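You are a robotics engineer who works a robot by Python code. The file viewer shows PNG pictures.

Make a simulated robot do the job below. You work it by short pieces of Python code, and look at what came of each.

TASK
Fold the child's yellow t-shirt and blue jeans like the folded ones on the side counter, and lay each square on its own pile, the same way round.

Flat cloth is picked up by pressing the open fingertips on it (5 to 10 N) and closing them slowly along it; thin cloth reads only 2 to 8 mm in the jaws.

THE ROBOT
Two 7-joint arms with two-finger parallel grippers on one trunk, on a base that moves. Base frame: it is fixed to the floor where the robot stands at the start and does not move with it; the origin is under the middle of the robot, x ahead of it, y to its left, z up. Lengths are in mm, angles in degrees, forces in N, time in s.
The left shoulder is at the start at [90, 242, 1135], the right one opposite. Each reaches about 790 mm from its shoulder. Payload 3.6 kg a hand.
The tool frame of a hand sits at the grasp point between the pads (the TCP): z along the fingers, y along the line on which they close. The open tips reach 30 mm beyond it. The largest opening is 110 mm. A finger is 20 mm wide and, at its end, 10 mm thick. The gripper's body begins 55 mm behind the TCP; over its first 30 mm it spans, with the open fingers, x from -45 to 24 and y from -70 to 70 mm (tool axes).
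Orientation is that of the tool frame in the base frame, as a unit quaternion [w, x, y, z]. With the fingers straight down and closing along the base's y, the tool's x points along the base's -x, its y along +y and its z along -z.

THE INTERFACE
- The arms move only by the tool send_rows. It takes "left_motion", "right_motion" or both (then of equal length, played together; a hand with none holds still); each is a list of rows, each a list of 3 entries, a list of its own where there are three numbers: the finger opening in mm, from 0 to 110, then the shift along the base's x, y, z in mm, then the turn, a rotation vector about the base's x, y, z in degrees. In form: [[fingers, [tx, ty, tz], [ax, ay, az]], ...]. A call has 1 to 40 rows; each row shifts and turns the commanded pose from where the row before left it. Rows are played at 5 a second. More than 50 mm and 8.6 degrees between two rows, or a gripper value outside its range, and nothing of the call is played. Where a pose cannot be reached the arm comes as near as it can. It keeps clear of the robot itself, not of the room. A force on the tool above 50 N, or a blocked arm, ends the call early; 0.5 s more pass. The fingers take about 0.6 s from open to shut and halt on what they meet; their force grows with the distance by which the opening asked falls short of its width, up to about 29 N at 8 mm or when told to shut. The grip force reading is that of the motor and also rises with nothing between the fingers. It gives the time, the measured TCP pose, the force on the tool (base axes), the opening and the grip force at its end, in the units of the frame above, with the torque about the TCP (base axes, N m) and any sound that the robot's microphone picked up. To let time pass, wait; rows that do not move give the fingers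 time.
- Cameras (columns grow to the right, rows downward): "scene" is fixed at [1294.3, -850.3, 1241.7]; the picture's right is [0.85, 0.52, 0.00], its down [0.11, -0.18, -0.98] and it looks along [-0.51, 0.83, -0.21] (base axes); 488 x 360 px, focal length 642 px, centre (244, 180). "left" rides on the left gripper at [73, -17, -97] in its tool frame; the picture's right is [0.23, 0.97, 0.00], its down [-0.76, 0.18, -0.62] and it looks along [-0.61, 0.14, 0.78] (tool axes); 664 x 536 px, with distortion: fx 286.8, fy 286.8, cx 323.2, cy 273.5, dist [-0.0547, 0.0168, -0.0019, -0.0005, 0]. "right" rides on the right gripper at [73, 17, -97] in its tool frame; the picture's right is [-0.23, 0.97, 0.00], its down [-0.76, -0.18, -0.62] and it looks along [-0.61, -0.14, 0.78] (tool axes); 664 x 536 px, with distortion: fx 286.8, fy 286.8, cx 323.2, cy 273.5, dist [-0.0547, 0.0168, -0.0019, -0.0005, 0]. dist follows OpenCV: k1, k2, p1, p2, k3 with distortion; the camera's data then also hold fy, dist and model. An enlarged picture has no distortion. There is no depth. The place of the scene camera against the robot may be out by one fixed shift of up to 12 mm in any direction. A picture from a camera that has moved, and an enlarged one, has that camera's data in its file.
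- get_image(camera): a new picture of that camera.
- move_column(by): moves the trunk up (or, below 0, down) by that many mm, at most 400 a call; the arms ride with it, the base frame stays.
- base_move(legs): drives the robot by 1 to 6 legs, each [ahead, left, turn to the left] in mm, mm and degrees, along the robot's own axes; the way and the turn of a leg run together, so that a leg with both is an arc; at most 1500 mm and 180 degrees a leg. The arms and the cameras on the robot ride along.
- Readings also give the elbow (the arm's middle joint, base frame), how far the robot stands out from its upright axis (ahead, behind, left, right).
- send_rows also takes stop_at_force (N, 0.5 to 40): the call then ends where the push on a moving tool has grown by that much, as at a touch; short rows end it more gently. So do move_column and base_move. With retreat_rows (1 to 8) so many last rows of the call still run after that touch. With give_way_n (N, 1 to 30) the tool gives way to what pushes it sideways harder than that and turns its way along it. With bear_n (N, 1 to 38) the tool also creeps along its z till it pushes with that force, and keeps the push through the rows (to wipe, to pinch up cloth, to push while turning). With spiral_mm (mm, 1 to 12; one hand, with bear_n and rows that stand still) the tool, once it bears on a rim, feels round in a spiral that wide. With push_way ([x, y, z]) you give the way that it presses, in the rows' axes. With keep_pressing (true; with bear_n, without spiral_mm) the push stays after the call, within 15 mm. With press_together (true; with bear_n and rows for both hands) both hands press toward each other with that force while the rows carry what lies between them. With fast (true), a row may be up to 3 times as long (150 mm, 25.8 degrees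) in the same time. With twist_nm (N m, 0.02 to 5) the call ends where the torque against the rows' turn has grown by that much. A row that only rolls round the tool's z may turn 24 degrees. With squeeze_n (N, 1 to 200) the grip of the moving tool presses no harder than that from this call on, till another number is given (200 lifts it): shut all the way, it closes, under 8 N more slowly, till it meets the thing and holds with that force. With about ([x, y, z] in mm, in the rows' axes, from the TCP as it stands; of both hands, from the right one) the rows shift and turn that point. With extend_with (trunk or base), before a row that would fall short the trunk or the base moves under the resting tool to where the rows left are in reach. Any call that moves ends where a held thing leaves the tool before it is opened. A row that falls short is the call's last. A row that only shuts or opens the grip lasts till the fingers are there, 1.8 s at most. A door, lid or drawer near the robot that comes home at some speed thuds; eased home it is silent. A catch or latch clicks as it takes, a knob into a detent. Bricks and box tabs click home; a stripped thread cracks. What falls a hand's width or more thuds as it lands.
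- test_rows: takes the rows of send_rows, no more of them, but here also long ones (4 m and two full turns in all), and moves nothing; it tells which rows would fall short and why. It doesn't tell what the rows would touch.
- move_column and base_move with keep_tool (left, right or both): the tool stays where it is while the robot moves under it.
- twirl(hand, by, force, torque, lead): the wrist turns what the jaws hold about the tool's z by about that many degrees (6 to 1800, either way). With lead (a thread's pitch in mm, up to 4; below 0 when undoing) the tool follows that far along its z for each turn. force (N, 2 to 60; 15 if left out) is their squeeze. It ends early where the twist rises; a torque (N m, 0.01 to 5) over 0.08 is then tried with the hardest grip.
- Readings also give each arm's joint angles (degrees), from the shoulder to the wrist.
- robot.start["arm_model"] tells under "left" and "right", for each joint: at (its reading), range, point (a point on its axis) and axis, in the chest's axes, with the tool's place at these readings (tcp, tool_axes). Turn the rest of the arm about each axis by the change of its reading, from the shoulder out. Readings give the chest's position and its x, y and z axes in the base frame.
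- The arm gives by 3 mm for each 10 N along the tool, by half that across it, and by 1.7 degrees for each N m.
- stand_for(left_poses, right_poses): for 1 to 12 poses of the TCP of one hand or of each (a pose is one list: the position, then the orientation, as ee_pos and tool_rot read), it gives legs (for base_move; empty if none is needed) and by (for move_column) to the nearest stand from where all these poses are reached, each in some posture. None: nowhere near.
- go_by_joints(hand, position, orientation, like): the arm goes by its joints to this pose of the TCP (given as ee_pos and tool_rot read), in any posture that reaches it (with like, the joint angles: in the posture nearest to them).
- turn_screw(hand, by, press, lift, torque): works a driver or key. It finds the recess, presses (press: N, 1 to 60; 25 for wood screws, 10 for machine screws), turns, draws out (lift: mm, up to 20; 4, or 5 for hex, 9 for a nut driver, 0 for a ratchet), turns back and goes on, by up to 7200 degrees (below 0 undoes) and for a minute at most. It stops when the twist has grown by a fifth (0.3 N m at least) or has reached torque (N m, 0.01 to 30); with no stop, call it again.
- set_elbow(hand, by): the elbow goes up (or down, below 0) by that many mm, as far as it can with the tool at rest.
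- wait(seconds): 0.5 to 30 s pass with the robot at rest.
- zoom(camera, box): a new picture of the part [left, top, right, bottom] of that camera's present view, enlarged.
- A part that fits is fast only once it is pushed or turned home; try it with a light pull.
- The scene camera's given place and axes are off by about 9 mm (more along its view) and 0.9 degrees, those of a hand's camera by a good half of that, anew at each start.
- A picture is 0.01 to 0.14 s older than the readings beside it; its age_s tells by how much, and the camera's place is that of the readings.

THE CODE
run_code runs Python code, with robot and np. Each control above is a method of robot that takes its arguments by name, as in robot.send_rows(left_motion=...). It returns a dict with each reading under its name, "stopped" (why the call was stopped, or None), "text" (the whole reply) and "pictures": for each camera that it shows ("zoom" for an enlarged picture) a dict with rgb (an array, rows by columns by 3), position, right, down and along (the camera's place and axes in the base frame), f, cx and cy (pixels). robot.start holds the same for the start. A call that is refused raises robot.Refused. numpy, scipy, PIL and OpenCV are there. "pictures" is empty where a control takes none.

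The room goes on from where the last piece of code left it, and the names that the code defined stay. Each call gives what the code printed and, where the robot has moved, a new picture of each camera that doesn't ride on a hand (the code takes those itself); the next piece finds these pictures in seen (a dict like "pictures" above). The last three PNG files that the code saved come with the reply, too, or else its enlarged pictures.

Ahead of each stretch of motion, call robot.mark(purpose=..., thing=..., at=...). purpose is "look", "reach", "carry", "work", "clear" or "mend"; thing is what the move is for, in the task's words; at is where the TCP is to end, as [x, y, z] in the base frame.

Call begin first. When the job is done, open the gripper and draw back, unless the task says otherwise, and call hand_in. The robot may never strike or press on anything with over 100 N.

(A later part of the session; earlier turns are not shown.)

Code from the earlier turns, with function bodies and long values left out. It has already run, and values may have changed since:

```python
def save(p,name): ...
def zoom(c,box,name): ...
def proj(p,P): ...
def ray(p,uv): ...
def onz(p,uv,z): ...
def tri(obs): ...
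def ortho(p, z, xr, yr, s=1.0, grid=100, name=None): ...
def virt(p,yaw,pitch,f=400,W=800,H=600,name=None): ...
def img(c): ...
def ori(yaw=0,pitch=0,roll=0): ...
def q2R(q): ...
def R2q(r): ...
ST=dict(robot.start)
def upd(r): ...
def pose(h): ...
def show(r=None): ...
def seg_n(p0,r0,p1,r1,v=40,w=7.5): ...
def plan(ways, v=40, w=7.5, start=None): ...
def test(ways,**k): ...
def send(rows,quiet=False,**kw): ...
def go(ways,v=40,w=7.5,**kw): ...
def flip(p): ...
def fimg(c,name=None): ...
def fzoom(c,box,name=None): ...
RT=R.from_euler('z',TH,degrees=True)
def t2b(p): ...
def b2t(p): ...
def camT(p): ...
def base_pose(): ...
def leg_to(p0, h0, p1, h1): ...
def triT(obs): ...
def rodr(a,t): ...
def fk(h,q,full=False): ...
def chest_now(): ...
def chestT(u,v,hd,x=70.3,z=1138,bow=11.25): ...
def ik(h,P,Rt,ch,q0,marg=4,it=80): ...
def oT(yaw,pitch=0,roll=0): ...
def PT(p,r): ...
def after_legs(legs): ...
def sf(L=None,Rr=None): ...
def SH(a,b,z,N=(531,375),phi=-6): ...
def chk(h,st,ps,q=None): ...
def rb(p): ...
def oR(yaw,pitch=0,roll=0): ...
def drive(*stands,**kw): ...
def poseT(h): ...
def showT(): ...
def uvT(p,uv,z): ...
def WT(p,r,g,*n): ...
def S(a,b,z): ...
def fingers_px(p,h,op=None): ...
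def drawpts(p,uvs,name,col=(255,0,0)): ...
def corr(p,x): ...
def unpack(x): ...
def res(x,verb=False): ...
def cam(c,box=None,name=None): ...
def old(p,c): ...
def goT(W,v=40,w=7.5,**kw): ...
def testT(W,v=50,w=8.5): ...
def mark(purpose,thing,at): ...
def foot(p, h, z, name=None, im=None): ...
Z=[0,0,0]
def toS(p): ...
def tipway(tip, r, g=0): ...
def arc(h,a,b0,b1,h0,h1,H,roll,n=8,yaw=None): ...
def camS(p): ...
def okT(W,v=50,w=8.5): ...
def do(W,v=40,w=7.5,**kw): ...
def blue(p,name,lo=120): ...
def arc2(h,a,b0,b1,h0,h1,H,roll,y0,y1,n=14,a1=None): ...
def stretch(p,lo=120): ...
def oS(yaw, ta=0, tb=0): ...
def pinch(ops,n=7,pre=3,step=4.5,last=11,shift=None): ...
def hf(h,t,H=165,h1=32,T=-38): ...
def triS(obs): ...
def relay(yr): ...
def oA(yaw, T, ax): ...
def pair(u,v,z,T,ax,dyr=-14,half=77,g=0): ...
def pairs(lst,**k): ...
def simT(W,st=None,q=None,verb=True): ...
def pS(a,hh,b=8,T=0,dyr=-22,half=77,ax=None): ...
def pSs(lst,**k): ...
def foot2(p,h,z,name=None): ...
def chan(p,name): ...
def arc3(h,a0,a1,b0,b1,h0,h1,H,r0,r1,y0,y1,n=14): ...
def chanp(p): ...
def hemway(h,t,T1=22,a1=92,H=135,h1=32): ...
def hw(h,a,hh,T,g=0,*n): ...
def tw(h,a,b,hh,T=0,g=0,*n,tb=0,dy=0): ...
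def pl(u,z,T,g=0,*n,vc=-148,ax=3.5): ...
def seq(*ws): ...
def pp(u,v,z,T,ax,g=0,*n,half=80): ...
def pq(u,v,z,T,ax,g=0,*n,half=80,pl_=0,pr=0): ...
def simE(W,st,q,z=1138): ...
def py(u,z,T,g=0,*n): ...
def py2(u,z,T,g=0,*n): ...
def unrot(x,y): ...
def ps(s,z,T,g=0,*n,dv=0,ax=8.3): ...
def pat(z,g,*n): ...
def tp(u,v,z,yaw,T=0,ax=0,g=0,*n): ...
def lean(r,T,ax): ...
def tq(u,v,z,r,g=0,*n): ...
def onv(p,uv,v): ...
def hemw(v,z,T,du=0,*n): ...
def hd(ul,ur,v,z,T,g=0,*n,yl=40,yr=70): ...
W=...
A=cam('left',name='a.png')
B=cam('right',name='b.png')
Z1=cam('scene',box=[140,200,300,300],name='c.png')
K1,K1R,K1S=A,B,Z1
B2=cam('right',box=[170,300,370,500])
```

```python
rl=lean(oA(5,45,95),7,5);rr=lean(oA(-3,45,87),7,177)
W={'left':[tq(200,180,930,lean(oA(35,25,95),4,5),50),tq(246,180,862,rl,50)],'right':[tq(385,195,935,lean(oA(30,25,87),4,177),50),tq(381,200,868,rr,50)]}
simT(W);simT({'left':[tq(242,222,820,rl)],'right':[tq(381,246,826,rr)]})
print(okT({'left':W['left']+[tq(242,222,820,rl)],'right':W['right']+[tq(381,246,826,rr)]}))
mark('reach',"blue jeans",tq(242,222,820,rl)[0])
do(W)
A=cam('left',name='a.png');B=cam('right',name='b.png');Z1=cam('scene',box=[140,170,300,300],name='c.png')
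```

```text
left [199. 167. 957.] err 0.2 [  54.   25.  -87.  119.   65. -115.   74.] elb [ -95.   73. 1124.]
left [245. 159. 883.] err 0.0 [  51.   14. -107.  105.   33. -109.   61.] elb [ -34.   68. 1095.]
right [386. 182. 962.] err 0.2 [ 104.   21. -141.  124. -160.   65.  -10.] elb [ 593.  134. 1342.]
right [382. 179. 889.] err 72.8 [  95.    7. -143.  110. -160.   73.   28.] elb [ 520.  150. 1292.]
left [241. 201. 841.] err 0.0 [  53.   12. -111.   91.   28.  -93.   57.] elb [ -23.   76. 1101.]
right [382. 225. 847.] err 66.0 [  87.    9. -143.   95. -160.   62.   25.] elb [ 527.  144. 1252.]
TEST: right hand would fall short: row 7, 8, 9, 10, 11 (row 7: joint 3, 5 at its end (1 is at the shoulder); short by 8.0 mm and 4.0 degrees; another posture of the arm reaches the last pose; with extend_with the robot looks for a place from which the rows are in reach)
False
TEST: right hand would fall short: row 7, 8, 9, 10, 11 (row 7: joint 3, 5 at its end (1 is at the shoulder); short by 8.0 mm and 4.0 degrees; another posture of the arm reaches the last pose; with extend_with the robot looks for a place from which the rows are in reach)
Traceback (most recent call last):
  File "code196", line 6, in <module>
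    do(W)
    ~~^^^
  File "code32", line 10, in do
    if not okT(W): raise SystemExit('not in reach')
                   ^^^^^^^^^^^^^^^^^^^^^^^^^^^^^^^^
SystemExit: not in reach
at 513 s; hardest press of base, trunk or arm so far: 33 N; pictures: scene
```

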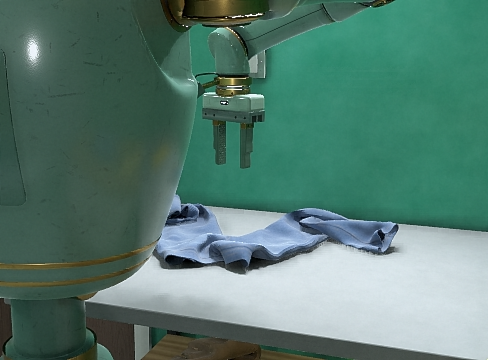

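```python
q={h:np.array(ST[h+'_joint angles']) for h in('left','right')}
for T in (25,32,40):
  for ln in (0,-8):
    rr=lean(oA(-3,T,87),ln,177)
    Wt={'right':[tq(385,195,935,lean(oA(30,T/2,87),ln/2,177),50),tq(381,205,868,rr,50),tq(381,246,826,rr)]}
    print(T,ln,okT(Wt),simT(Wt,verb=False)['right'].round())
```

```text
25 0 True [  88.   13. -143.   97. -158.   56.   19.]
25 -8 True [  83.   13. -134.   94. -157.   70.    2.]
TEST: right hand would fall short: row 10, 11 (row 10: joint 3, 5 at its end (1 is at the shoulder); short by 8.0 mm and 4.0 degrees; another posture of the arm reaches the last pose; with extend_with the robot looks for a place from which the rows are in reach)
32 0 False [  87.   11. -143.   97. -160.   60.   21.]
32 -8 True [  86.    7. -143.   95. -160.   69.   15.]
TEST: right hand would fall short: row 9, 10, 11 (row 9: joint 3, 5 at its end (1 is at the shoulder); short by 15.0 mm and 8.0 degrees; another posture of the arm reaches the last pose; with extend_with the robot looks for a place from which the rows are in reach)
40 0 False [  87.    8. -143.   95. -160.   65.   20.]
TEST: right hand would fall short: row 9, 10, 11 (row 9: joint 3, 5 at its end (1 is at the shoulder); short by 6.0 mm and 3.0 degrees; another posture of the arm reaches the last pose; with extend_with the robot looks for a place from which the rows are in reach)
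40 -8 False [  85.    4. -143.   94. -160.   73.   14.]
at 513 s; hardest press of base, trunk or arm so far: 33 N; pictures: scene
```

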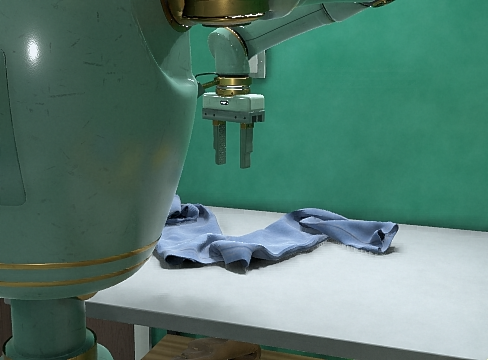

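```python
rl=lean(oA(5,42,95),14,5);rr=oA(-3,25,87)
W={'left':[tq(200,180,930,lean(oA(35,25,95),8,5),50),tq(244,185,862,rl,50)],'right':[tq(385,200,940,oA(30,12,87),52),tq(380,218,875,rr,52)]}
mark('reach',"blue jeans",tq(242,222,820,rl)[0])
do(W)
A=cam('left',name='a.png');B=cam('right',name='b.png');Z1=cam('scene',box=[140,190,290,300],name='c.png')
```

```text
t 515.7 stopped None
left [241.  163.9 884.3] z [ 0.12  0.68 -0.72] yaw 17.3 F [-0.2 -1.2  1. ] op 50.0 gf 0.3 J [  50   19 -105  107   27  -98   58] elb [ -60.   62. 1097.]
right [379.3 204.5 902.4] z [ 0.02  0.43 -0.9 ] yaw -2.5 F [ 0.2 -0.1  0.1] op 51.4 gf 0.0 J [  86   23 -130  111 -164   73    6] elb [ 600.  127. 1256.]
base [ 254. -207.] 89.2 trunk [-425.0, 339.0] chest [ 252. -179. 1312.] out [460.0, 310.0, 370.0, 420.0]
>> ['hardest press of base, trunk or arm so far: 33 N']
at 516 s; hardest press of base, trunk or arm so far: 33 N; pictures: scene, a.png, b.png, c.png
```

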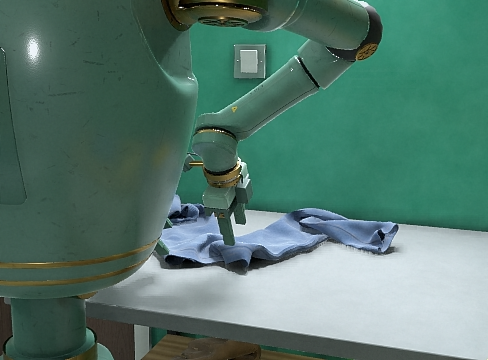

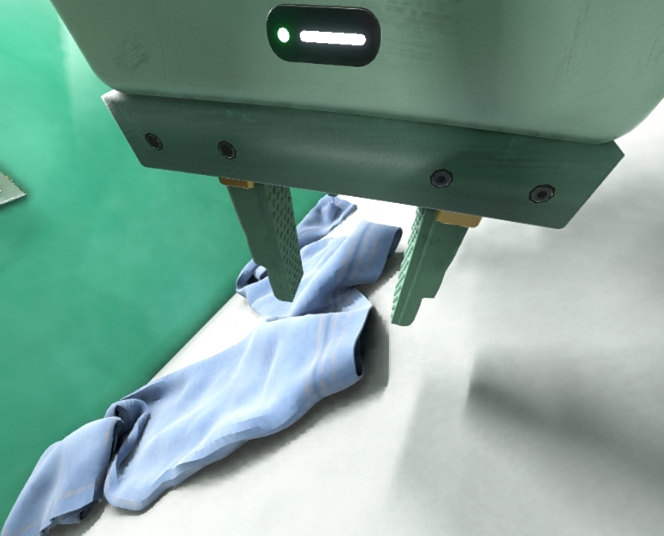

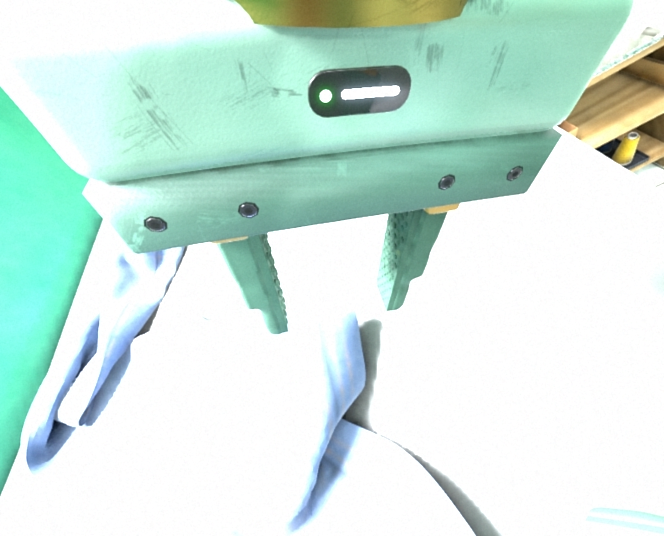

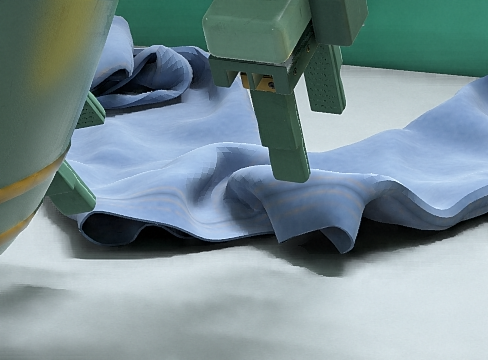

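```python
print('L',tri([(K1,(414,387)),(A,(362,377))]),'R by left',tri([(K1,(554,355)),(A,(402,229))]))
print('R',tri([(K1R,(337,371)),(B,(353,312))]),'R2',tri([(K1R,(305,382)),(B,(366,380))]))
A2=cam('left',box=[300,200,440,420],name='a.png');B2=cam('right',box=[280,280,420,440]);chan(B2,'b.png')
```

```text
L (array([230.7, 202.7, 811.6]), [0.3, 0.3]) R by left (array([399.3, 229.9, 816.7]), [1.5, 1.5])
R (array([391.5, 217.7, 838.5]), [0.4, 0.4]) R2 (array([360. , 236.6, 798.7]), [1.0, 1.0])
at 516 s; hardest press of base, trunk or arm so far: 33 N; pictures: a.png, b.png
```

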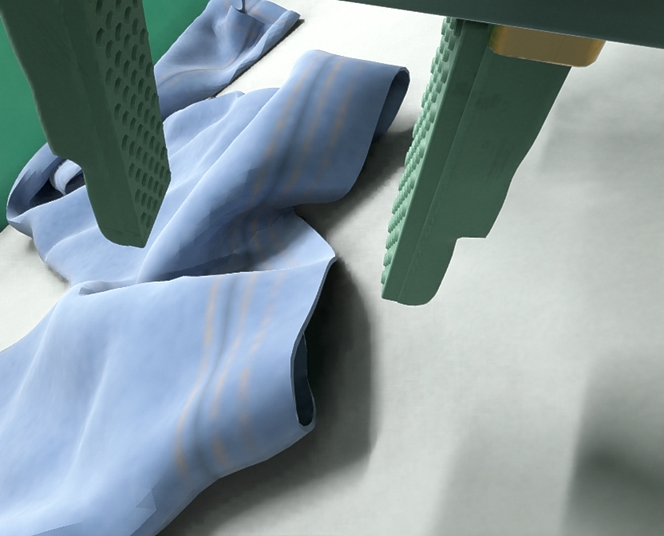

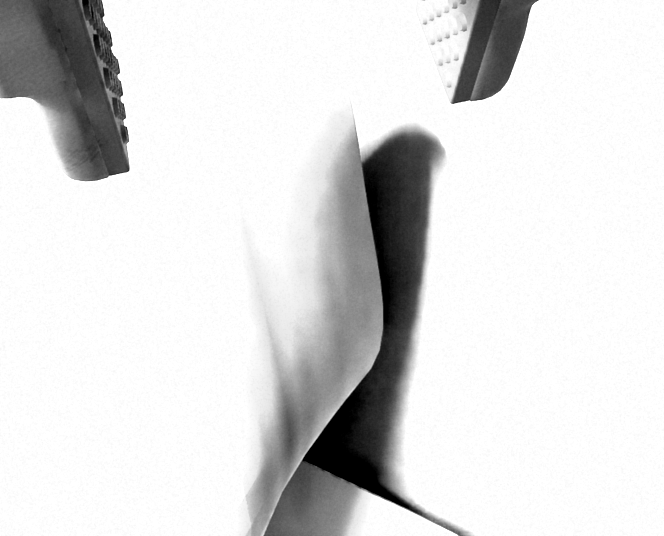

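```python
W={'left':[tq(244,206,823,rl,46,3),tq(241,231,821.5,rl,44,3),tq(241,229,820,rl,20,3),tq(241,227,819,rl,0,2)],
   'right':[tq(381,232,818,rr,52,3),tq(382,248,814,rr,50,3),tq(382,243,815,rr,22,3),tq(382,241,816,rr,0,2)]}
do(W)
A=cam('left',name='a.png');B=cam('right',name='b.png');Z1=cam('scene',box=[140,190,290,300],name='c.png')
```

```text
t 518.3 stopped None
left [236.6 206.6 840.5] z [ 0.12  0.68 -0.72] yaw 17.3 F [ 0.4 -0.6  1.1] op 2.4 gf 6.3 J [  53   16 -108   94   23  -83   56] elb [ -47.   72. 1103.]
right [380.7 229.  842.8] z [ 0.02  0.42 -0.91] yaw -3.1 F [-0.   0.4 -0.1] op 3.8 gf 8.7 J [  80   20 -132   97 -163   62    8] elb [ 580.  125. 1220.]
base [ 254. -207.] 89.2 trunk [-425.0, 339.0] chest [ 252. -179. 1310.] out [460.0, 310.0, 370.0, 400.0]
>> ['hardest press of base, trunk or arm so far: 33 N']
at 518 s; hardest press of base, trunk or arm so far: 33 N; pictures: scene, a.png, b.png, c.png
```

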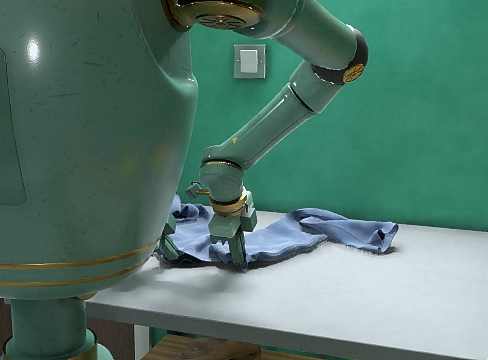

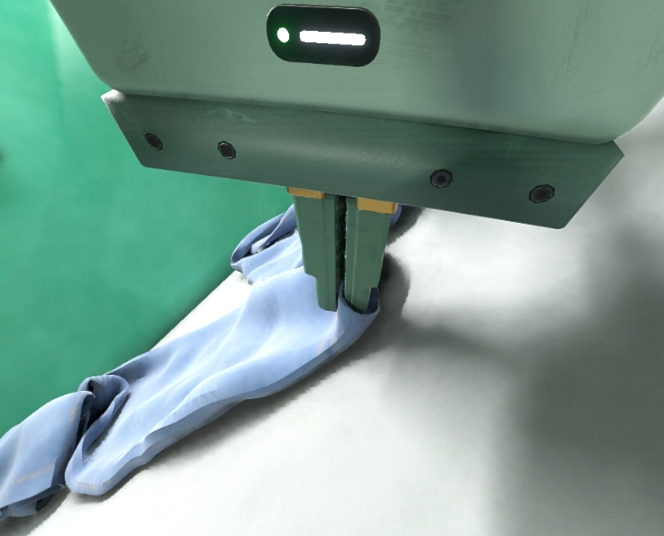

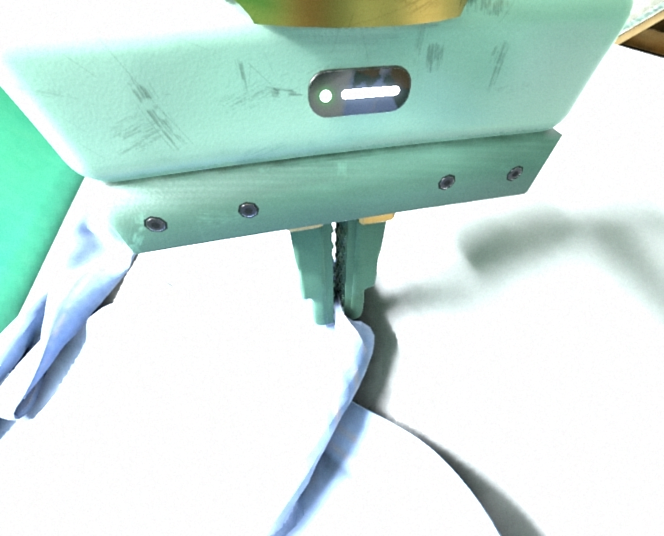

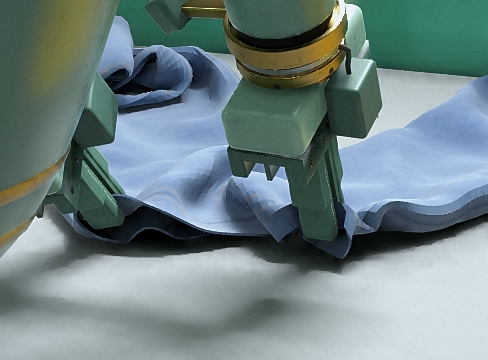

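```python
send({h:[[7,Z,Z],[0,Z,Z]] for h in('left','right')},quiet=True);showT()
W={'left':[tq(215,235,900,lean(oA(3,34,92),8,5),0),tq(185,270,1020,oA(0,18,90),0),tq(165,300,1150,oA(0,5,90),0),tq(165,305,1270,oT(0),0)],
   'right':[tq(400,245,898,oA(-2,20,88),0),tq(410,272,1018,oA(0,12,90),0),tq(415,300,1147,oA(0,5,90),0),tq(415,305,1267,oT(0),0)]}
simT(W)
mark('work',"blue jeans",[290,305,1580])
do(W,v=35)
Z1=cam('scene',box=[110,0,400,300],name='c.png')
```

```text
t 519.3 stopped None
left [237.  206.4 840.6] z [ 0.12  0.68 -0.72] yaw 17.3 F [-0.  -0.6  1.1] op 2.1 gf 23.4 J [  53   16 -108   94   23  -83   55] elb [ -47.   72. 1103.]
right [381.1 229.3 843.3] z [ 0.02  0.42 -0.91] yaw -3.1 F [-0.2  0.7  0.2] op 3.1 gf 29.3 J [  80   20 -132   97 -163   62    8] elb [ 581.  125. 1221.]
base [ 254. -207.] 89.2 trunk [-425.0, 339.0] chest [ 252. -179. 1310.] out [460.0, 310.0, 370.0, 400.0]
>> ['hardest press of base, trunk or arm so far: 33 N']
left [212. 218. 925.] err 0.0 [  64.   23. -103.  109.   46.  -91.   44.] elb [ -85.  101. 1158.]
left [ 185.  261. 1049.] err 0.1 [ 84.  26. -94. 106.  92. -99.  25.] elb [ -95.  135. 1261.]
left [ 165.  297. 1180.] err 0.0 [ 100.   24.  -89.   89.  128. -112.   13.] elb [ -87.  139. 1346.]
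left [ 165.  305. 1300.] err 0.1 [ 115.   18.  -91.   72.  153. -127.   12.] elb [ -54.  129. 1422.]
right [400. 235. 926.] err 0.0 [  94.   26. -132.  108. -146.   62.   -3.] elb [ 613.  127. 1293.]
right [ 410.  266. 1047.] err 0.0 [ 112.   29. -128.  107. -113.   64.  -31.] elb [ 630.  111. 1381.]
right [ 415.  297. 1177.] err 0.3 [ 124.   28. -124.   94.  -90.   81.  -59.] elb [ 620.   91. 1444.]
right [ 415.  305. 1297.] err 0.0 [ 134.   22. -124.   77.  -82.  103.  -81.] elb [ 589.   74. 1492.]
t 522.9 stopped None
left [ 174.8  302.  1302. ] z [ 0.04 -0.   -1.  ] yaw -0.7 F [30.1  0.3 -0.8] op 2.1 gf 22.8 J [ 115   18  -90   73  153 -125   11] elb [ -55.  128. 1422.]
right [ 405.5  303.4 1298.4] z [-0.02 -0.   -1.  ] yaw 0.5 F [-29.9  -0.4  -1.5] op 3.1 gf 28.4 J [ 132   23 -119   77  -85  105  -80] elb [ 593.   78. 1484.]
base [ 254. -207.] 89.2 trunk [-425.0, 339.0] chest [ 252. -178. 1310.] out [560.0, 310.0, 370.0, 420.0]
>> ['hardest press of base, trunk or arm so far: 33 N']
at 523 s; hardest press of base, trunk or arm so far: 33 N; pictures: scene, c.png
```

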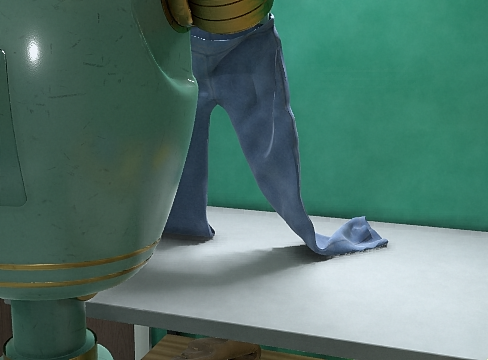

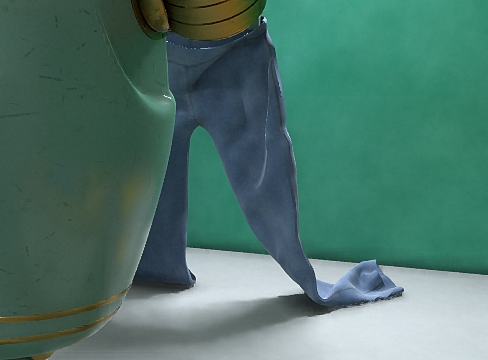

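```python
W={'left':[tq(179,305,1290,oT(0),0,2)],'right':[tq(401,305,1287,oT(0),0,2)]}
do(W)
if abs(RT.inv().apply(ST['left_contact_force'])[0])<6:
    r=upd(robot.move_column(by=260));showT();robot.wait(seconds=1.5)
A=cam('left',name='a.png');B=cam('right',name='b.png');Z1=cam('scene',box=[110,0,400,300],name='c.png')
```

```text
t 525.3 stopped None
left [ 176.4  305.5 1319.8] z [-0.01 -0.   -1.  ] yaw 0.2 F [21.8 -0.  -1.1] op 2.1 gf 22.7 J [ 118   15  -92   68  158 -130   12] elb [ -37.  125. 1437.]
right [ 403.3  305.1 1316.2] z [ 0.  0. -1.] yaw -0.2 F [-22.1   0.2  -1.6] op 3.1 gf 29.1 J [ 134   20 -120   74  -85  108  -82] elb [ 580.   76. 1493.]
base [ 254. -207.] 89.2 trunk [-425.0, 339.0] chest [ 252. -178. 1310.] out [560.0, 310.0, 360.0, 400.0]
>> ['hardest press of base, trunk or arm so far: 33 N']
at 526 s; hardest press of base, trunk or arm so far: 33 N; pictures: scene, a.png, b.png, c.png
```

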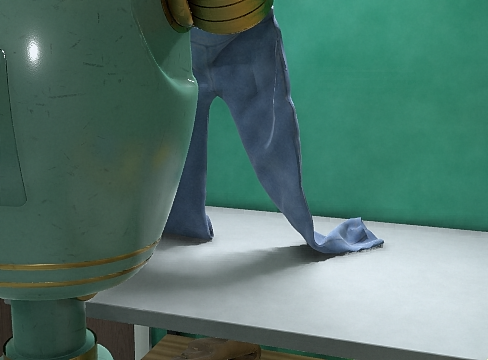

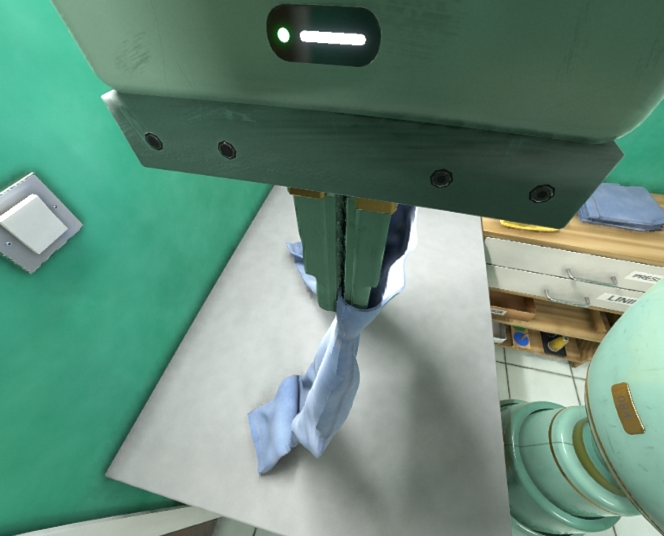

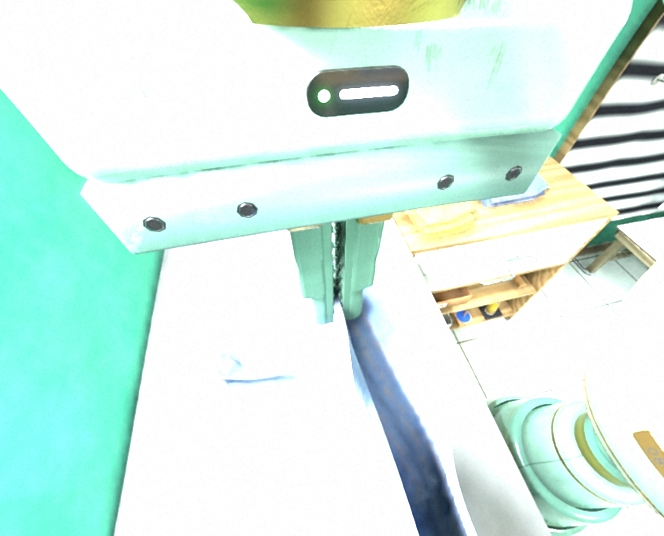

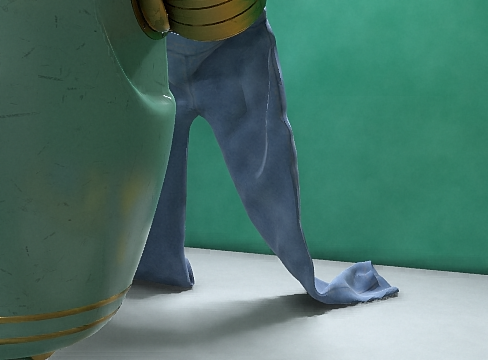

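```python
def sh(d): return [float(a) for a in RT.apply(d)]
send({'left':[[0,sh([5.5,0,0]),Z]]*2+[[0,Z,Z]]*2,'right':[[0,sh([-5.5,0,0]),Z]]*2+[[0,Z,Z]]*2},quiet=True);showT()
```

```text
t 527.0 stopped None
left [ 180.9  308.1 1317.4] z [-0.03  0.   -1.  ] yaw 0.6 F [ 1.8 -0.  -0.6] op 2.1 gf 23.1 J [ 118   13  -93   66  157 -130   13] elb [ -29.  127. 1438.]
right [ 399.2  307.1 1315.1] z [ 0.03  0.01 -1.  ] yaw -0.7 F [-1.7 -0.  -1.4] op 3.1 gf 29.3 J [ 134   19 -120   73  -86  109  -81] elb [ 574.   78. 1493.]
base [ 254. -207.] 89.2 trunk [-425.0, 339.0] chest [ 252. -178. 1310.] out [560.0, 310.0, 350.0, 400.0]
>> ['hardest press of base, trunk or arm so far: 33 N']
at 527 s; hardest press of base, trunk or arm so far: 33 N; pictures: scene
```

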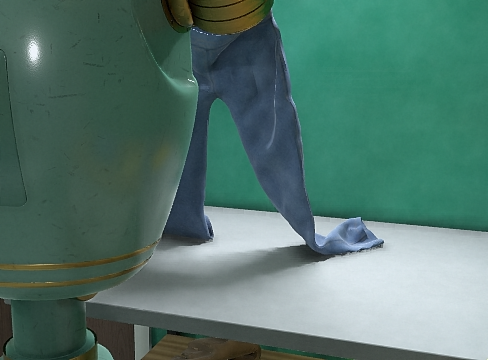

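```python
r=upd(robot.move_column(by=270));showT();robot.wait(seconds=1.5)
A=cam('left',name='a.png');B=cam('right',name='b.png');Z1=cam('scene',box=[110,0,400,300],name='c.png')
```

```text
t 531.1 stopped None
left [ 180.2  308.2 1585.9] z [-0.03  0.   -1.  ] yaw 0.6 F [ 1.6 -0.2 -1.6] op 2.1 gf 22.7 J [ 114   10  -94   59  156 -131    9] elb [ -13.  110. 1705.]
right [ 399.   307.7 1583.6] z [ 0.03  0.01 -1.  ] yaw -0.7 F [-1.9  0.  -1.7] op 3.1 gf 28.9 J [ 126   17 -117   66  -92  113  -86] elb [ 564.   73. 1749.]
base [ 254. -207.] 89.2 trunk [-695.0, 69.0] chest [ 251. -199. 1581.] out [560.0, 310.0, 330.0, 390.0]
>> ['hardest press of base, trunk or arm so far: 33 N']
at 533 s; hardest press of base, trunk or arm so far: 33 N; pictures: scene, a.png, b.png, c.png
```

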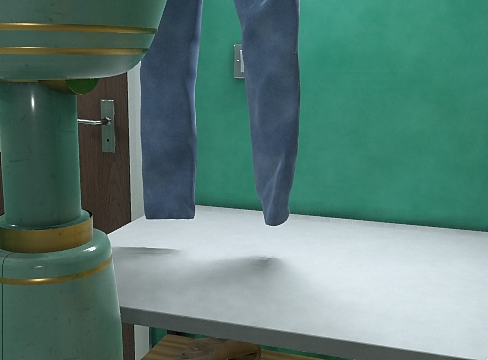

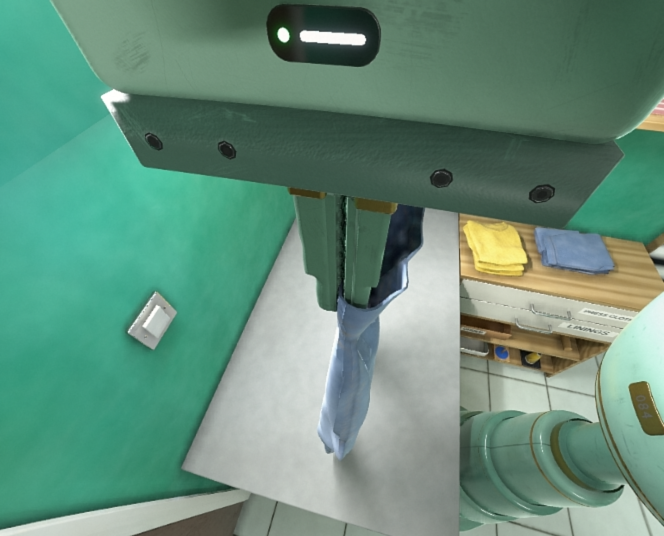

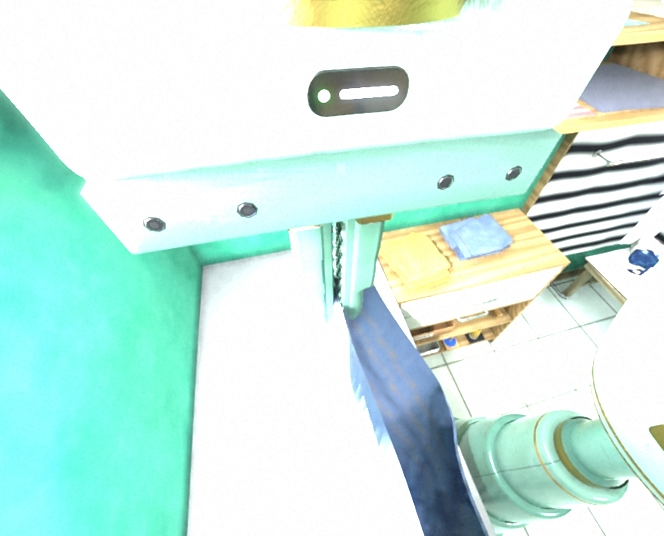

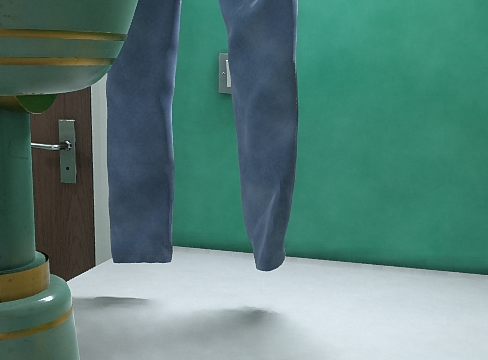

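```python
SS=cam('scene');Z1=cam('scene',box=[220,110,330,240],name='a.png');Z2=cam('scene',box=[130,0,330,150],name='b.png')
for nm,uv in dict(Lout=(146,218),Lin=(194,218),Rin=(265,223),Rout=(289,217),Rin_up=(238,20),Rout_up=(299,20),Lin_up=(201,20)).items(): print(nm,onv(SS,uv,305))
A2=cam('left',box=[290,290,420,470],name='c.png')
```

```text
Lout [139. 305. 870.]
Lin [252. 305. 879.]
Rin [408. 305. 881.]
Rout [459. 305. 898.]
Rin_up [ 354.  305. 1284.]
Rout_up [ 475.  305. 1282.]
Lin_up [ 277.  305. 1286.]
at 537 s; hardest press of base, trunk or arm so far: 33 N; pictures: a.png, b.png, c.png
```

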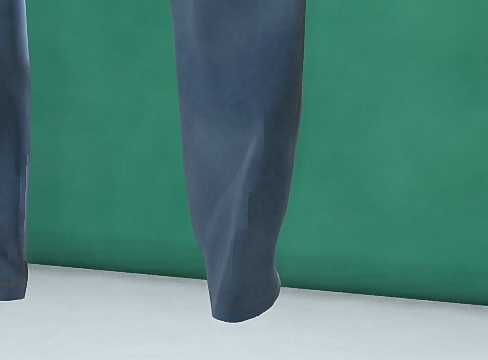

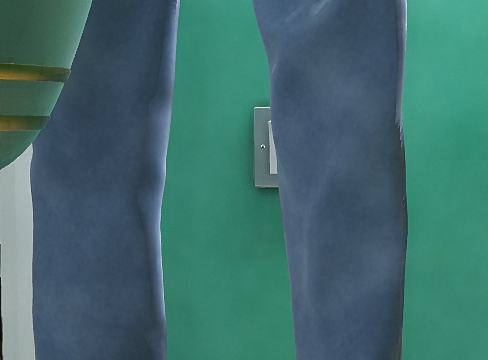

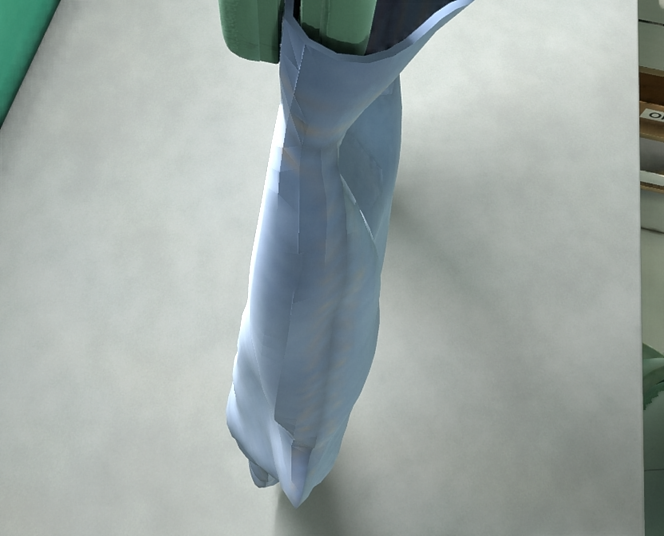

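```python
def wp(u,v,z,T,ax,g=0,*n,half=108.5): return pq(u,v,z,T,ax,g,*n,half=half)
# ax: direction the pair faces; fingers lean toward ax by T
W=seq(*[wp(290-116*k/6,307-49*k/6,1553,0,90-15*k) for k in range(1,7)])
simT({h:W[h][1::2] for h in W})
mark('carry',"blue jeans",[-70,250,1180])
do(W,v=30,w=6)
drive((5,-215,89.2))
A=cam('left',name='a.png');Z1=cam('scene',box=[0,0,300,360],name='c.png')
```

```text
left [ 157.  345. 1586.] err 0.0 [ 107.    7.  -82.   45.  150. -141.  -25.] elb [   2.  121. 1679.]
left [ 158.  368. 1586.] err 0.2 [ 105.   -2.  -71.   27.  139. -146.  -62.] elb [  50.  120. 1673.]
left [ 174.  366. 1586.] err 0.1 [ 105.   -6.  -64.   22.  133. -148.  -91.] elb [  70.  117. 1672.]
right [ 345.  236. 1583.] err 0.1 [ 128.   20. -109.   84.  -89.  109.  -37.] elb [ 576.   62. 1759.]
right [ 267.  180. 1583.] err 0.0 [ 128.   12. -103.   89.  -86.  106.    8.] elb [ 533.   66. 1768.]
right [ 174.  150. 1583.] err 0.0 [ 128.   -3. -100.   79.  -84.  105.   44.] elb [ 451.   65. 1769.]
TEST: right hand would fall short: row 12 (row 12: the arm would meet the other arm; short by 17.0 mm and 5.0 degrees; another posture of the arm reaches the last pose; with extend_with the robot looks for a place from which the rows are in reach)
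Traceback (most recent call last):
  File "code206", line 6, in <module>
    do(W,v=30,w=6)
    ~~^^^^^^^^^^^^
  File "code32", line 10, in do
    if not okT(W): raise SystemExit('not in reach')
                   ^^^^^^^^^^^^^^^^^^^^^^^^^^^^^^^^
SystemExit: not in reach
at 537 s; hardest press of base, trunk or arm so far: 33 N; pictures: scene
```

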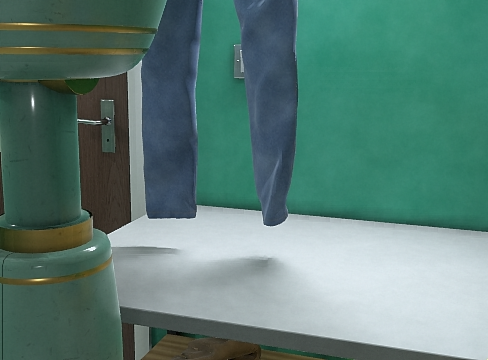

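```python
W=seq(*[wp(290-95*k/5,307-34*k/5,1553,0,90-15.16*k) for k in range(1,6)])
do(W,v=30,w=6)
drive((-130,-240,75))
A=cam('left',name='a.png');Z1=cam('scene',box=[0,0,300,360],name='c.png')
```

```text
TEST: left hand would fall short: row 9 (row 9: the arm is stretched; short by 4.0 mm and 4.0 degrees; the last pose is in reach with the trunk moved by 50.0 mm; with extend_with the robot looks for a place from which the rows are in reach)
Traceback (most recent call last):
  File "code207", line 2, in <module>
    do(W,v=30,w=6)
    ~~^^^^^^^^^^^^
  File "code32", line 10, in do
    if not okT(W): raise SystemExit('not in reach')
                   ^^^^^^^^^^^^^^^^^^^^^^^^^^^^^^^^
SystemExit: not in reach
at 537 s; hardest press of base, trunk or arm so far: 33 N; pictures: scene
```

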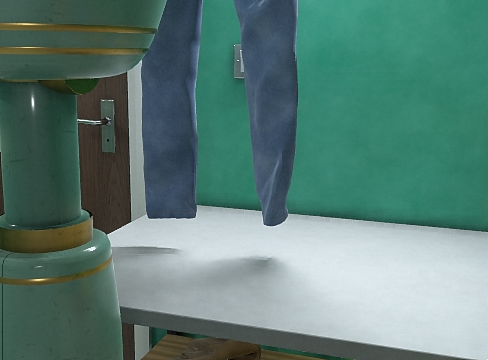

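```python
W=seq(*[wp(290-95*k/5,307-54*min(1,k/3),1553-28*min(1,k/3),0,90-15.16*k) for k in range(1,6)])
do(W,v=30,w=6)
drive((-130,-235,75))
A=cam('left',name='a.png');Z1=cam('scene',box=[0,0,300,360],name='c.png')
```

```text
t 540.1 stopped None
left [ 168.9  357.5 1559.1] z [-0.  0. -1.] yaw -76.0 F [ 0.5 -3.7 -1.4] op 2.1 gf 22.9 J [ 100    3  -67   41  138 -148  -67] elb [  24.  129. 1644.]
right [ 220.5  147.6 1556. ] z [-0.    0.01 -1.  ] yaw -75.8 F [-0.9  3.5 -1.8] op 3.1 gf 29.1 J [ 126    6 -100   92  -86  101   35] elb [ 502.   75. 1759.]
base [ 254. -207.] 89.2 trunk [-695.0, 69.0] chest [ 251. -199. 1581.] out [650.0, 310.0, 310.0, 310.0]
>> ['hardest press of base, trunk or arm so far: 33 N']
t 546.0 stopped stopped in leg 1: the robot was blocked (the scanner: something stands in the base's way); the commanded pose is now the measured one
left [  97.5  343.4 1559. ] z [-0.  0. -1.] yaw -80.1 F [ 0.2 -2.4 -1.4] op 2.1 gf 23.1 J [ 100    3  -67   42  138 -148  -67] elb [ -65.  126. 1644.]
right [ 133.   130.8 1556.7] z [-0.01  0.01 -1.  ] yaw -80.1 F [-0.4  1.9 -1.4] op 3.1 gf 28.7 J [ 126    6 -100   92  -86  101   35] elb [ 408.   36. 1759.]
base [ 140. -220.] 85.3 trunk [-694.0, 69.0] chest [ 138. -218. 1581.] out [650.0, 300.0, 310.0, 310.0]
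>> ['hardest press of base, trunk or arm so far: 33 N', 'stops so far: 1', "stopped in leg 1: the robot was blocked (the scanner: something stands in the base's way); the commanded pose is now the measured one"]
at 546 s; hardest press of base, trunk or arm so far: 33 N; pictures: scene, a.png, c.png
```

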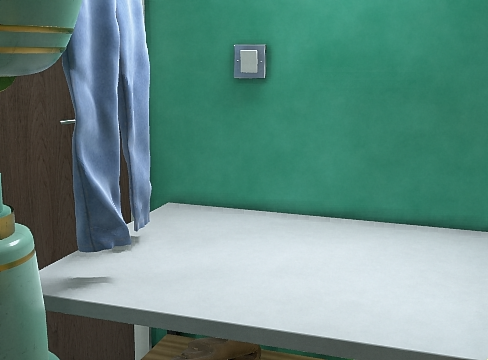

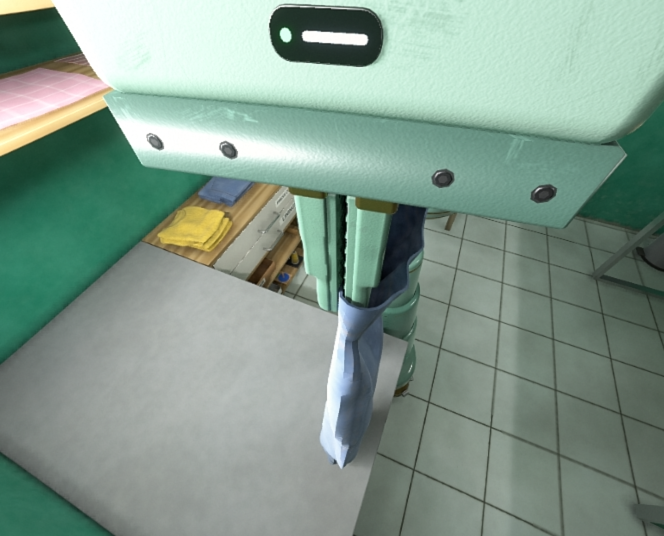

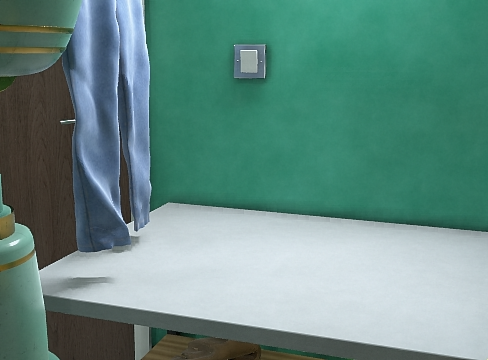

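```python
drive((115,-282,83),(-135,-282,75))
A=cam('left',name='a.png')
```

```text
t 550.3 stopped None
left [ -77.7  282.3 1559.1] z [-0.  0. -1.] yaw -90.5 F [-0.3 -2.3 -1.2] op 2.1 gf 22.6 J [ 100    3  -67   42  138 -148  -67] elb [-276.   99. 1644.]
right [ -81.4   66.7 1556.4] z [-0.    0.01 -1.  ] yaw -90.5 F [-0.2  1.6 -1.6] op 3.1 gf 29.5 J [ 126    6 -100   92  -86  101   35] elb [ 171.  -76. 1759.]
base [-140. -276.] 74.6 trunk [-694.0, 69.0] chest [-139. -277. 1581.] out [650.0, 310.0, 310.0, 310.0]
>> ['hardest press of base, trunk or arm so far: 33 N', 'stops so far: 1']
at 550 s; hardest press of base, trunk or arm so far: 33 N; pictures: scene, a.png
```

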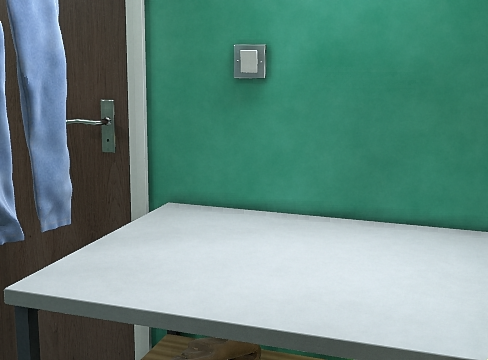

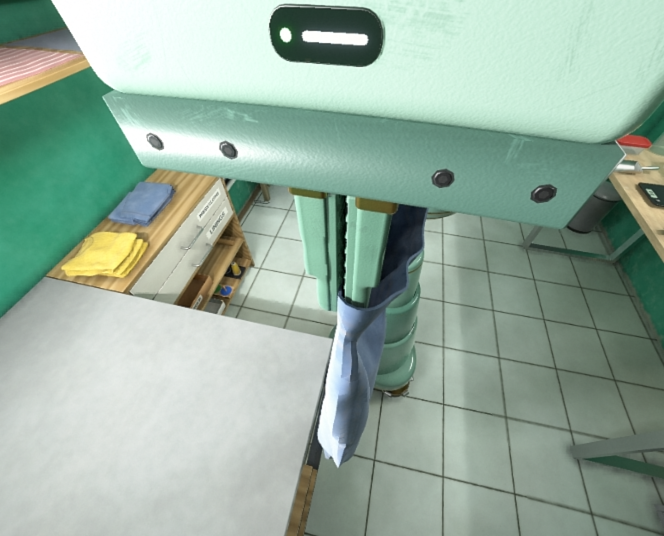

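```python
mark('work',"blue jeans",[720,360,845])
r=upd(robot.move_column(by=-400));showT()
q={h:np.array(ST[h+'_joint angles']) for h in('left','right')}
for vc in (225,240,255):
    o,E,EL=simE(seq(wp(-70,vc,1090,0,0)),(-140,-276,74.6),q,z=1178);print(vc,E,o)
```

```text
t 555.9 stopped None
left [ -78.   281.4 1159.5] z [ 0.  0. -1.] yaw -90.5 F [-0.  -0.6 -1.3] op 2.1 gf 22.9 J [ 113   15  -79   67  150 -138  -58] elb [-324.  160. 1257.]
right [ -81.    66.5 1156.9] z [-0.    0.01 -1.  ] yaw -90.5 F [-0.1  0.6 -1.3] op 3.1 gf 29.0 J [133   8 -93 102 -88 103  45] elb [ 194.  -25. 1354.]
base [-140. -276.] 74.6 trunk [-294.0, 469.0] chest [-125. -225. 1181.] out [650.0, 310.0, 360.0, 310.0]
>> ['hardest press of base, trunk or arm so far: 33 N', 'stops so far: 1']
225 {'left': [0], 'right': [0]} {'left': array([ 109.27576756,   11.09815824,  -75.31261164,   57.07601432,
        140.43910158, -138.07246847,  -65.37263056]), 'right': array([131.22259212,   6.8126258 , -96.58682835,  98.37163935,
       -91.83665248, 100.61482162,  41.64783273])}
240 {'left': [0], 'right': [0]} {'left': array([ 109.04725427,    8.65724793,  -73.83408849,   50.51810626,
        137.9909226 , -138.77533818,  -69.38820417]), 'right': array([130.92187184,   5.74229088, -97.56068522,  94.78174279,
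       -92.04184477, 101.0992032 ,  38.76048834])}
255 {'left': [0], 'right': [0]} {'left': array([ 109.12452733,    5.62973375,  -72.20604441,   42.73300829,
        134.73248359, -138.89376562,  -74.47070684]), 'right': array([130.5949696 ,   4.5548294 , -98.51185247,  91.02910123,
       -92.20427423, 101.62320178,  35.8243    ])}
at 556 s; hardest press of base, trunk or arm so far: 33 N; pictures: scene
```

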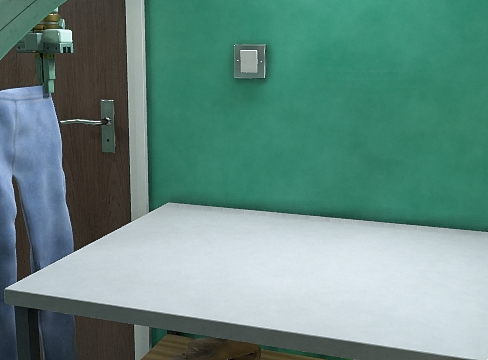

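```python
W=seq(wp(-70,245,1000,-8,0,half=108))
simT(W)
do(W,v=30)
if b2t(ST['right_elbow'])[2]<1305:
    drive((468,-276,74.6))
A=cam('left',name='a.png');B=cam('right',name='b.png')
```

```text
left [ -66.  353. 1033.] err 0.1 [  98.    0.  -74.   37.  120. -133.  -81.] elb [-244.  151. 1182.]
right [ -66.  137. 1030.] err 0.0 [ 116.   10. -101.   98.  -97.   86.   44.] elb [ 218.   13. 1262.]
t 560.9 stopped None
left [ -66.2  352.5 1031.9] z [-0.14  0.   -0.99] yaw -90.1 F [ 0.3 -1.6 -1.4] op 2.1 gf 22.6 J [  99    1  -76   38  122 -132  -81] elb [-245.  152. 1184.]
right [ -66.6  135.9 1029.2] z [-0.13  0.   -0.99] yaw -89.9 F [ 0.1  1.3 -1.3] op 3.1 gf 28.8 J [ 116   10 -101   99  -97   86   45] elb [ 218.   13. 1262.]
base [-140. -276.] 74.6 trunk [-294.0, 469.0] chest [-125. -225. 1181.] out [720.0, 310.0, 300.0, 320.0]
>> ['hardest press of base, trunk or arm so far: 33 N', 'stops so far: 1']
t 564.4 stopped None
left [ 540.   355.2 1032. ] z [-0.14  0.   -0.99] yaw -89.7 F [-0.6 -1.6 -1. ] op 2.1 gf 22.9 J [  99    0  -76   38  122 -132  -81] elb [ 362.  154. 1184.]
right [ 540.3  139.2 1029. ] z [-0.13  0.   -0.99] yaw -89.7 F [-0.8  1.6 -1.3] op 3.1 gf 29.1 J [ 115   10 -101   98  -97   86   45] elb [ 826.   16. 1262.]
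base [ 469. -278.] 74.8 trunk [-294.0, 469.0] chest [ 484. -222. 1181.] out [720.0, 300.0, 300.0, 320.0]
>> ['hardest press of base, trunk or arm so far: 33 N', 'stops so far: 1']
at 565 s; hardest press of base, trunk or arm so far: 33 N; pictures: scene, a.png, b.png
```

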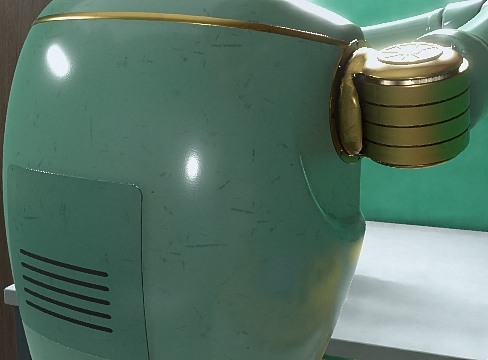

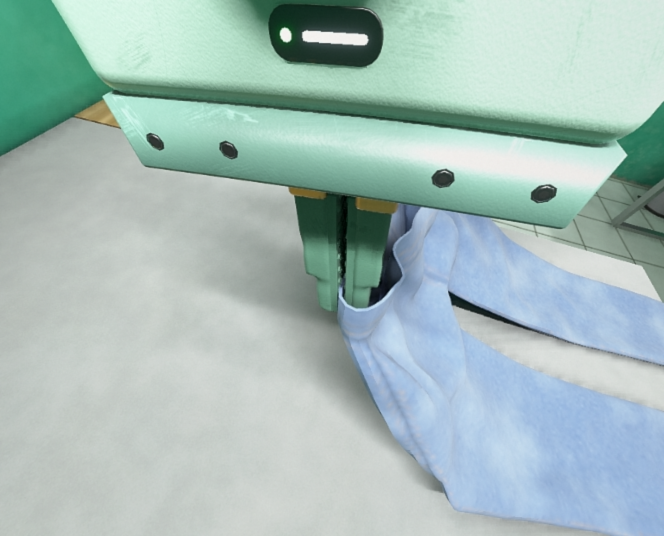

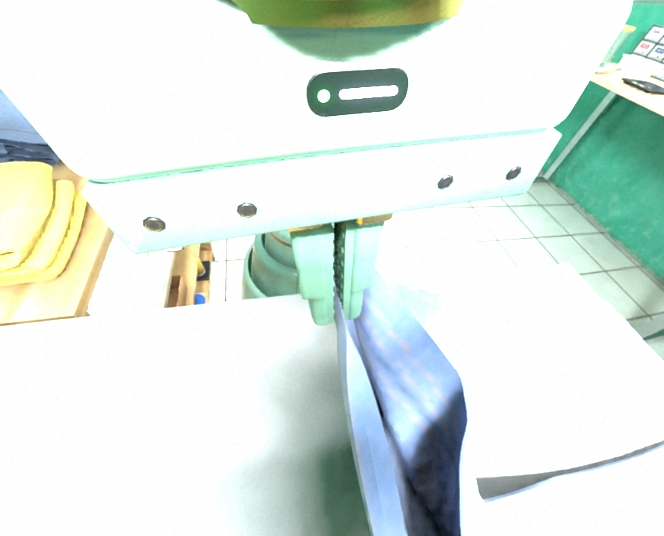

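```python
q={h:np.array(ST[h+'_joint angles']) for h in('left','right')}
Wt=seq(wp(536,246,1000,-8,0),wp(600,246,940,-20,0),wp(670,246,870,-30,0),wp(725,246,815,-38,0),wp(760,246,850,-38,0))
for st in [(475,-178,62),(485,-175,54),(490,-175,47)]:
    o,E,EL=simE(Wt,st,q,z=1178);print(st,E,EL['right'].round().tolist(),o['left'].round())
ortho(A,803,(0,700),(0,500),s=1.3,grid=50,name='a.png');
```

```text
(475, -178, 62) {'left': [0, 0, 0, 57, 74], 'right': [0, 0, 0, 0, 0]} [[843.0, 65.0, 1265.0], [936.0, 23.0, 1198.0], [992.0, -44.0, 1138.0], [1007.0, -87.0, 1098.0], [1020.0, -105.0, 1121.0]] [  90.  -19.  -96.   24.  118. -126.  -65.]
(485, -175, 54) {'left': [0, 0, 0, 30, 54], 'right': [0, 0, 0, 0, 0]} [[835.0, 38.0, 1263.0], [926.0, 1.0, 1196.0], [981.0, -58.0, 1132.0], [996.0, -98.0, 1088.0], [1010.0, -113.0, 1111.0]] [  87.  -19.  -48.    6.   69. -133.  -71.]
(490, -175, 47) {'left': [0, 0, 0, 0, 13], 'right': [0, 0, 0, 0, 0]} [[824.0, 11.0, 1260.0], [912.0, -22.0, 1194.0], [965.0, -75.0, 1128.0], [978.0, -110.0, 1082.0], [993.0, -122.0, 1106.0]] [  81.  -11.  -41.   16.   80. -153.  -54.]
at 565 s; hardest press of base, trunk or arm so far: 33 N; pictures: a.png
```

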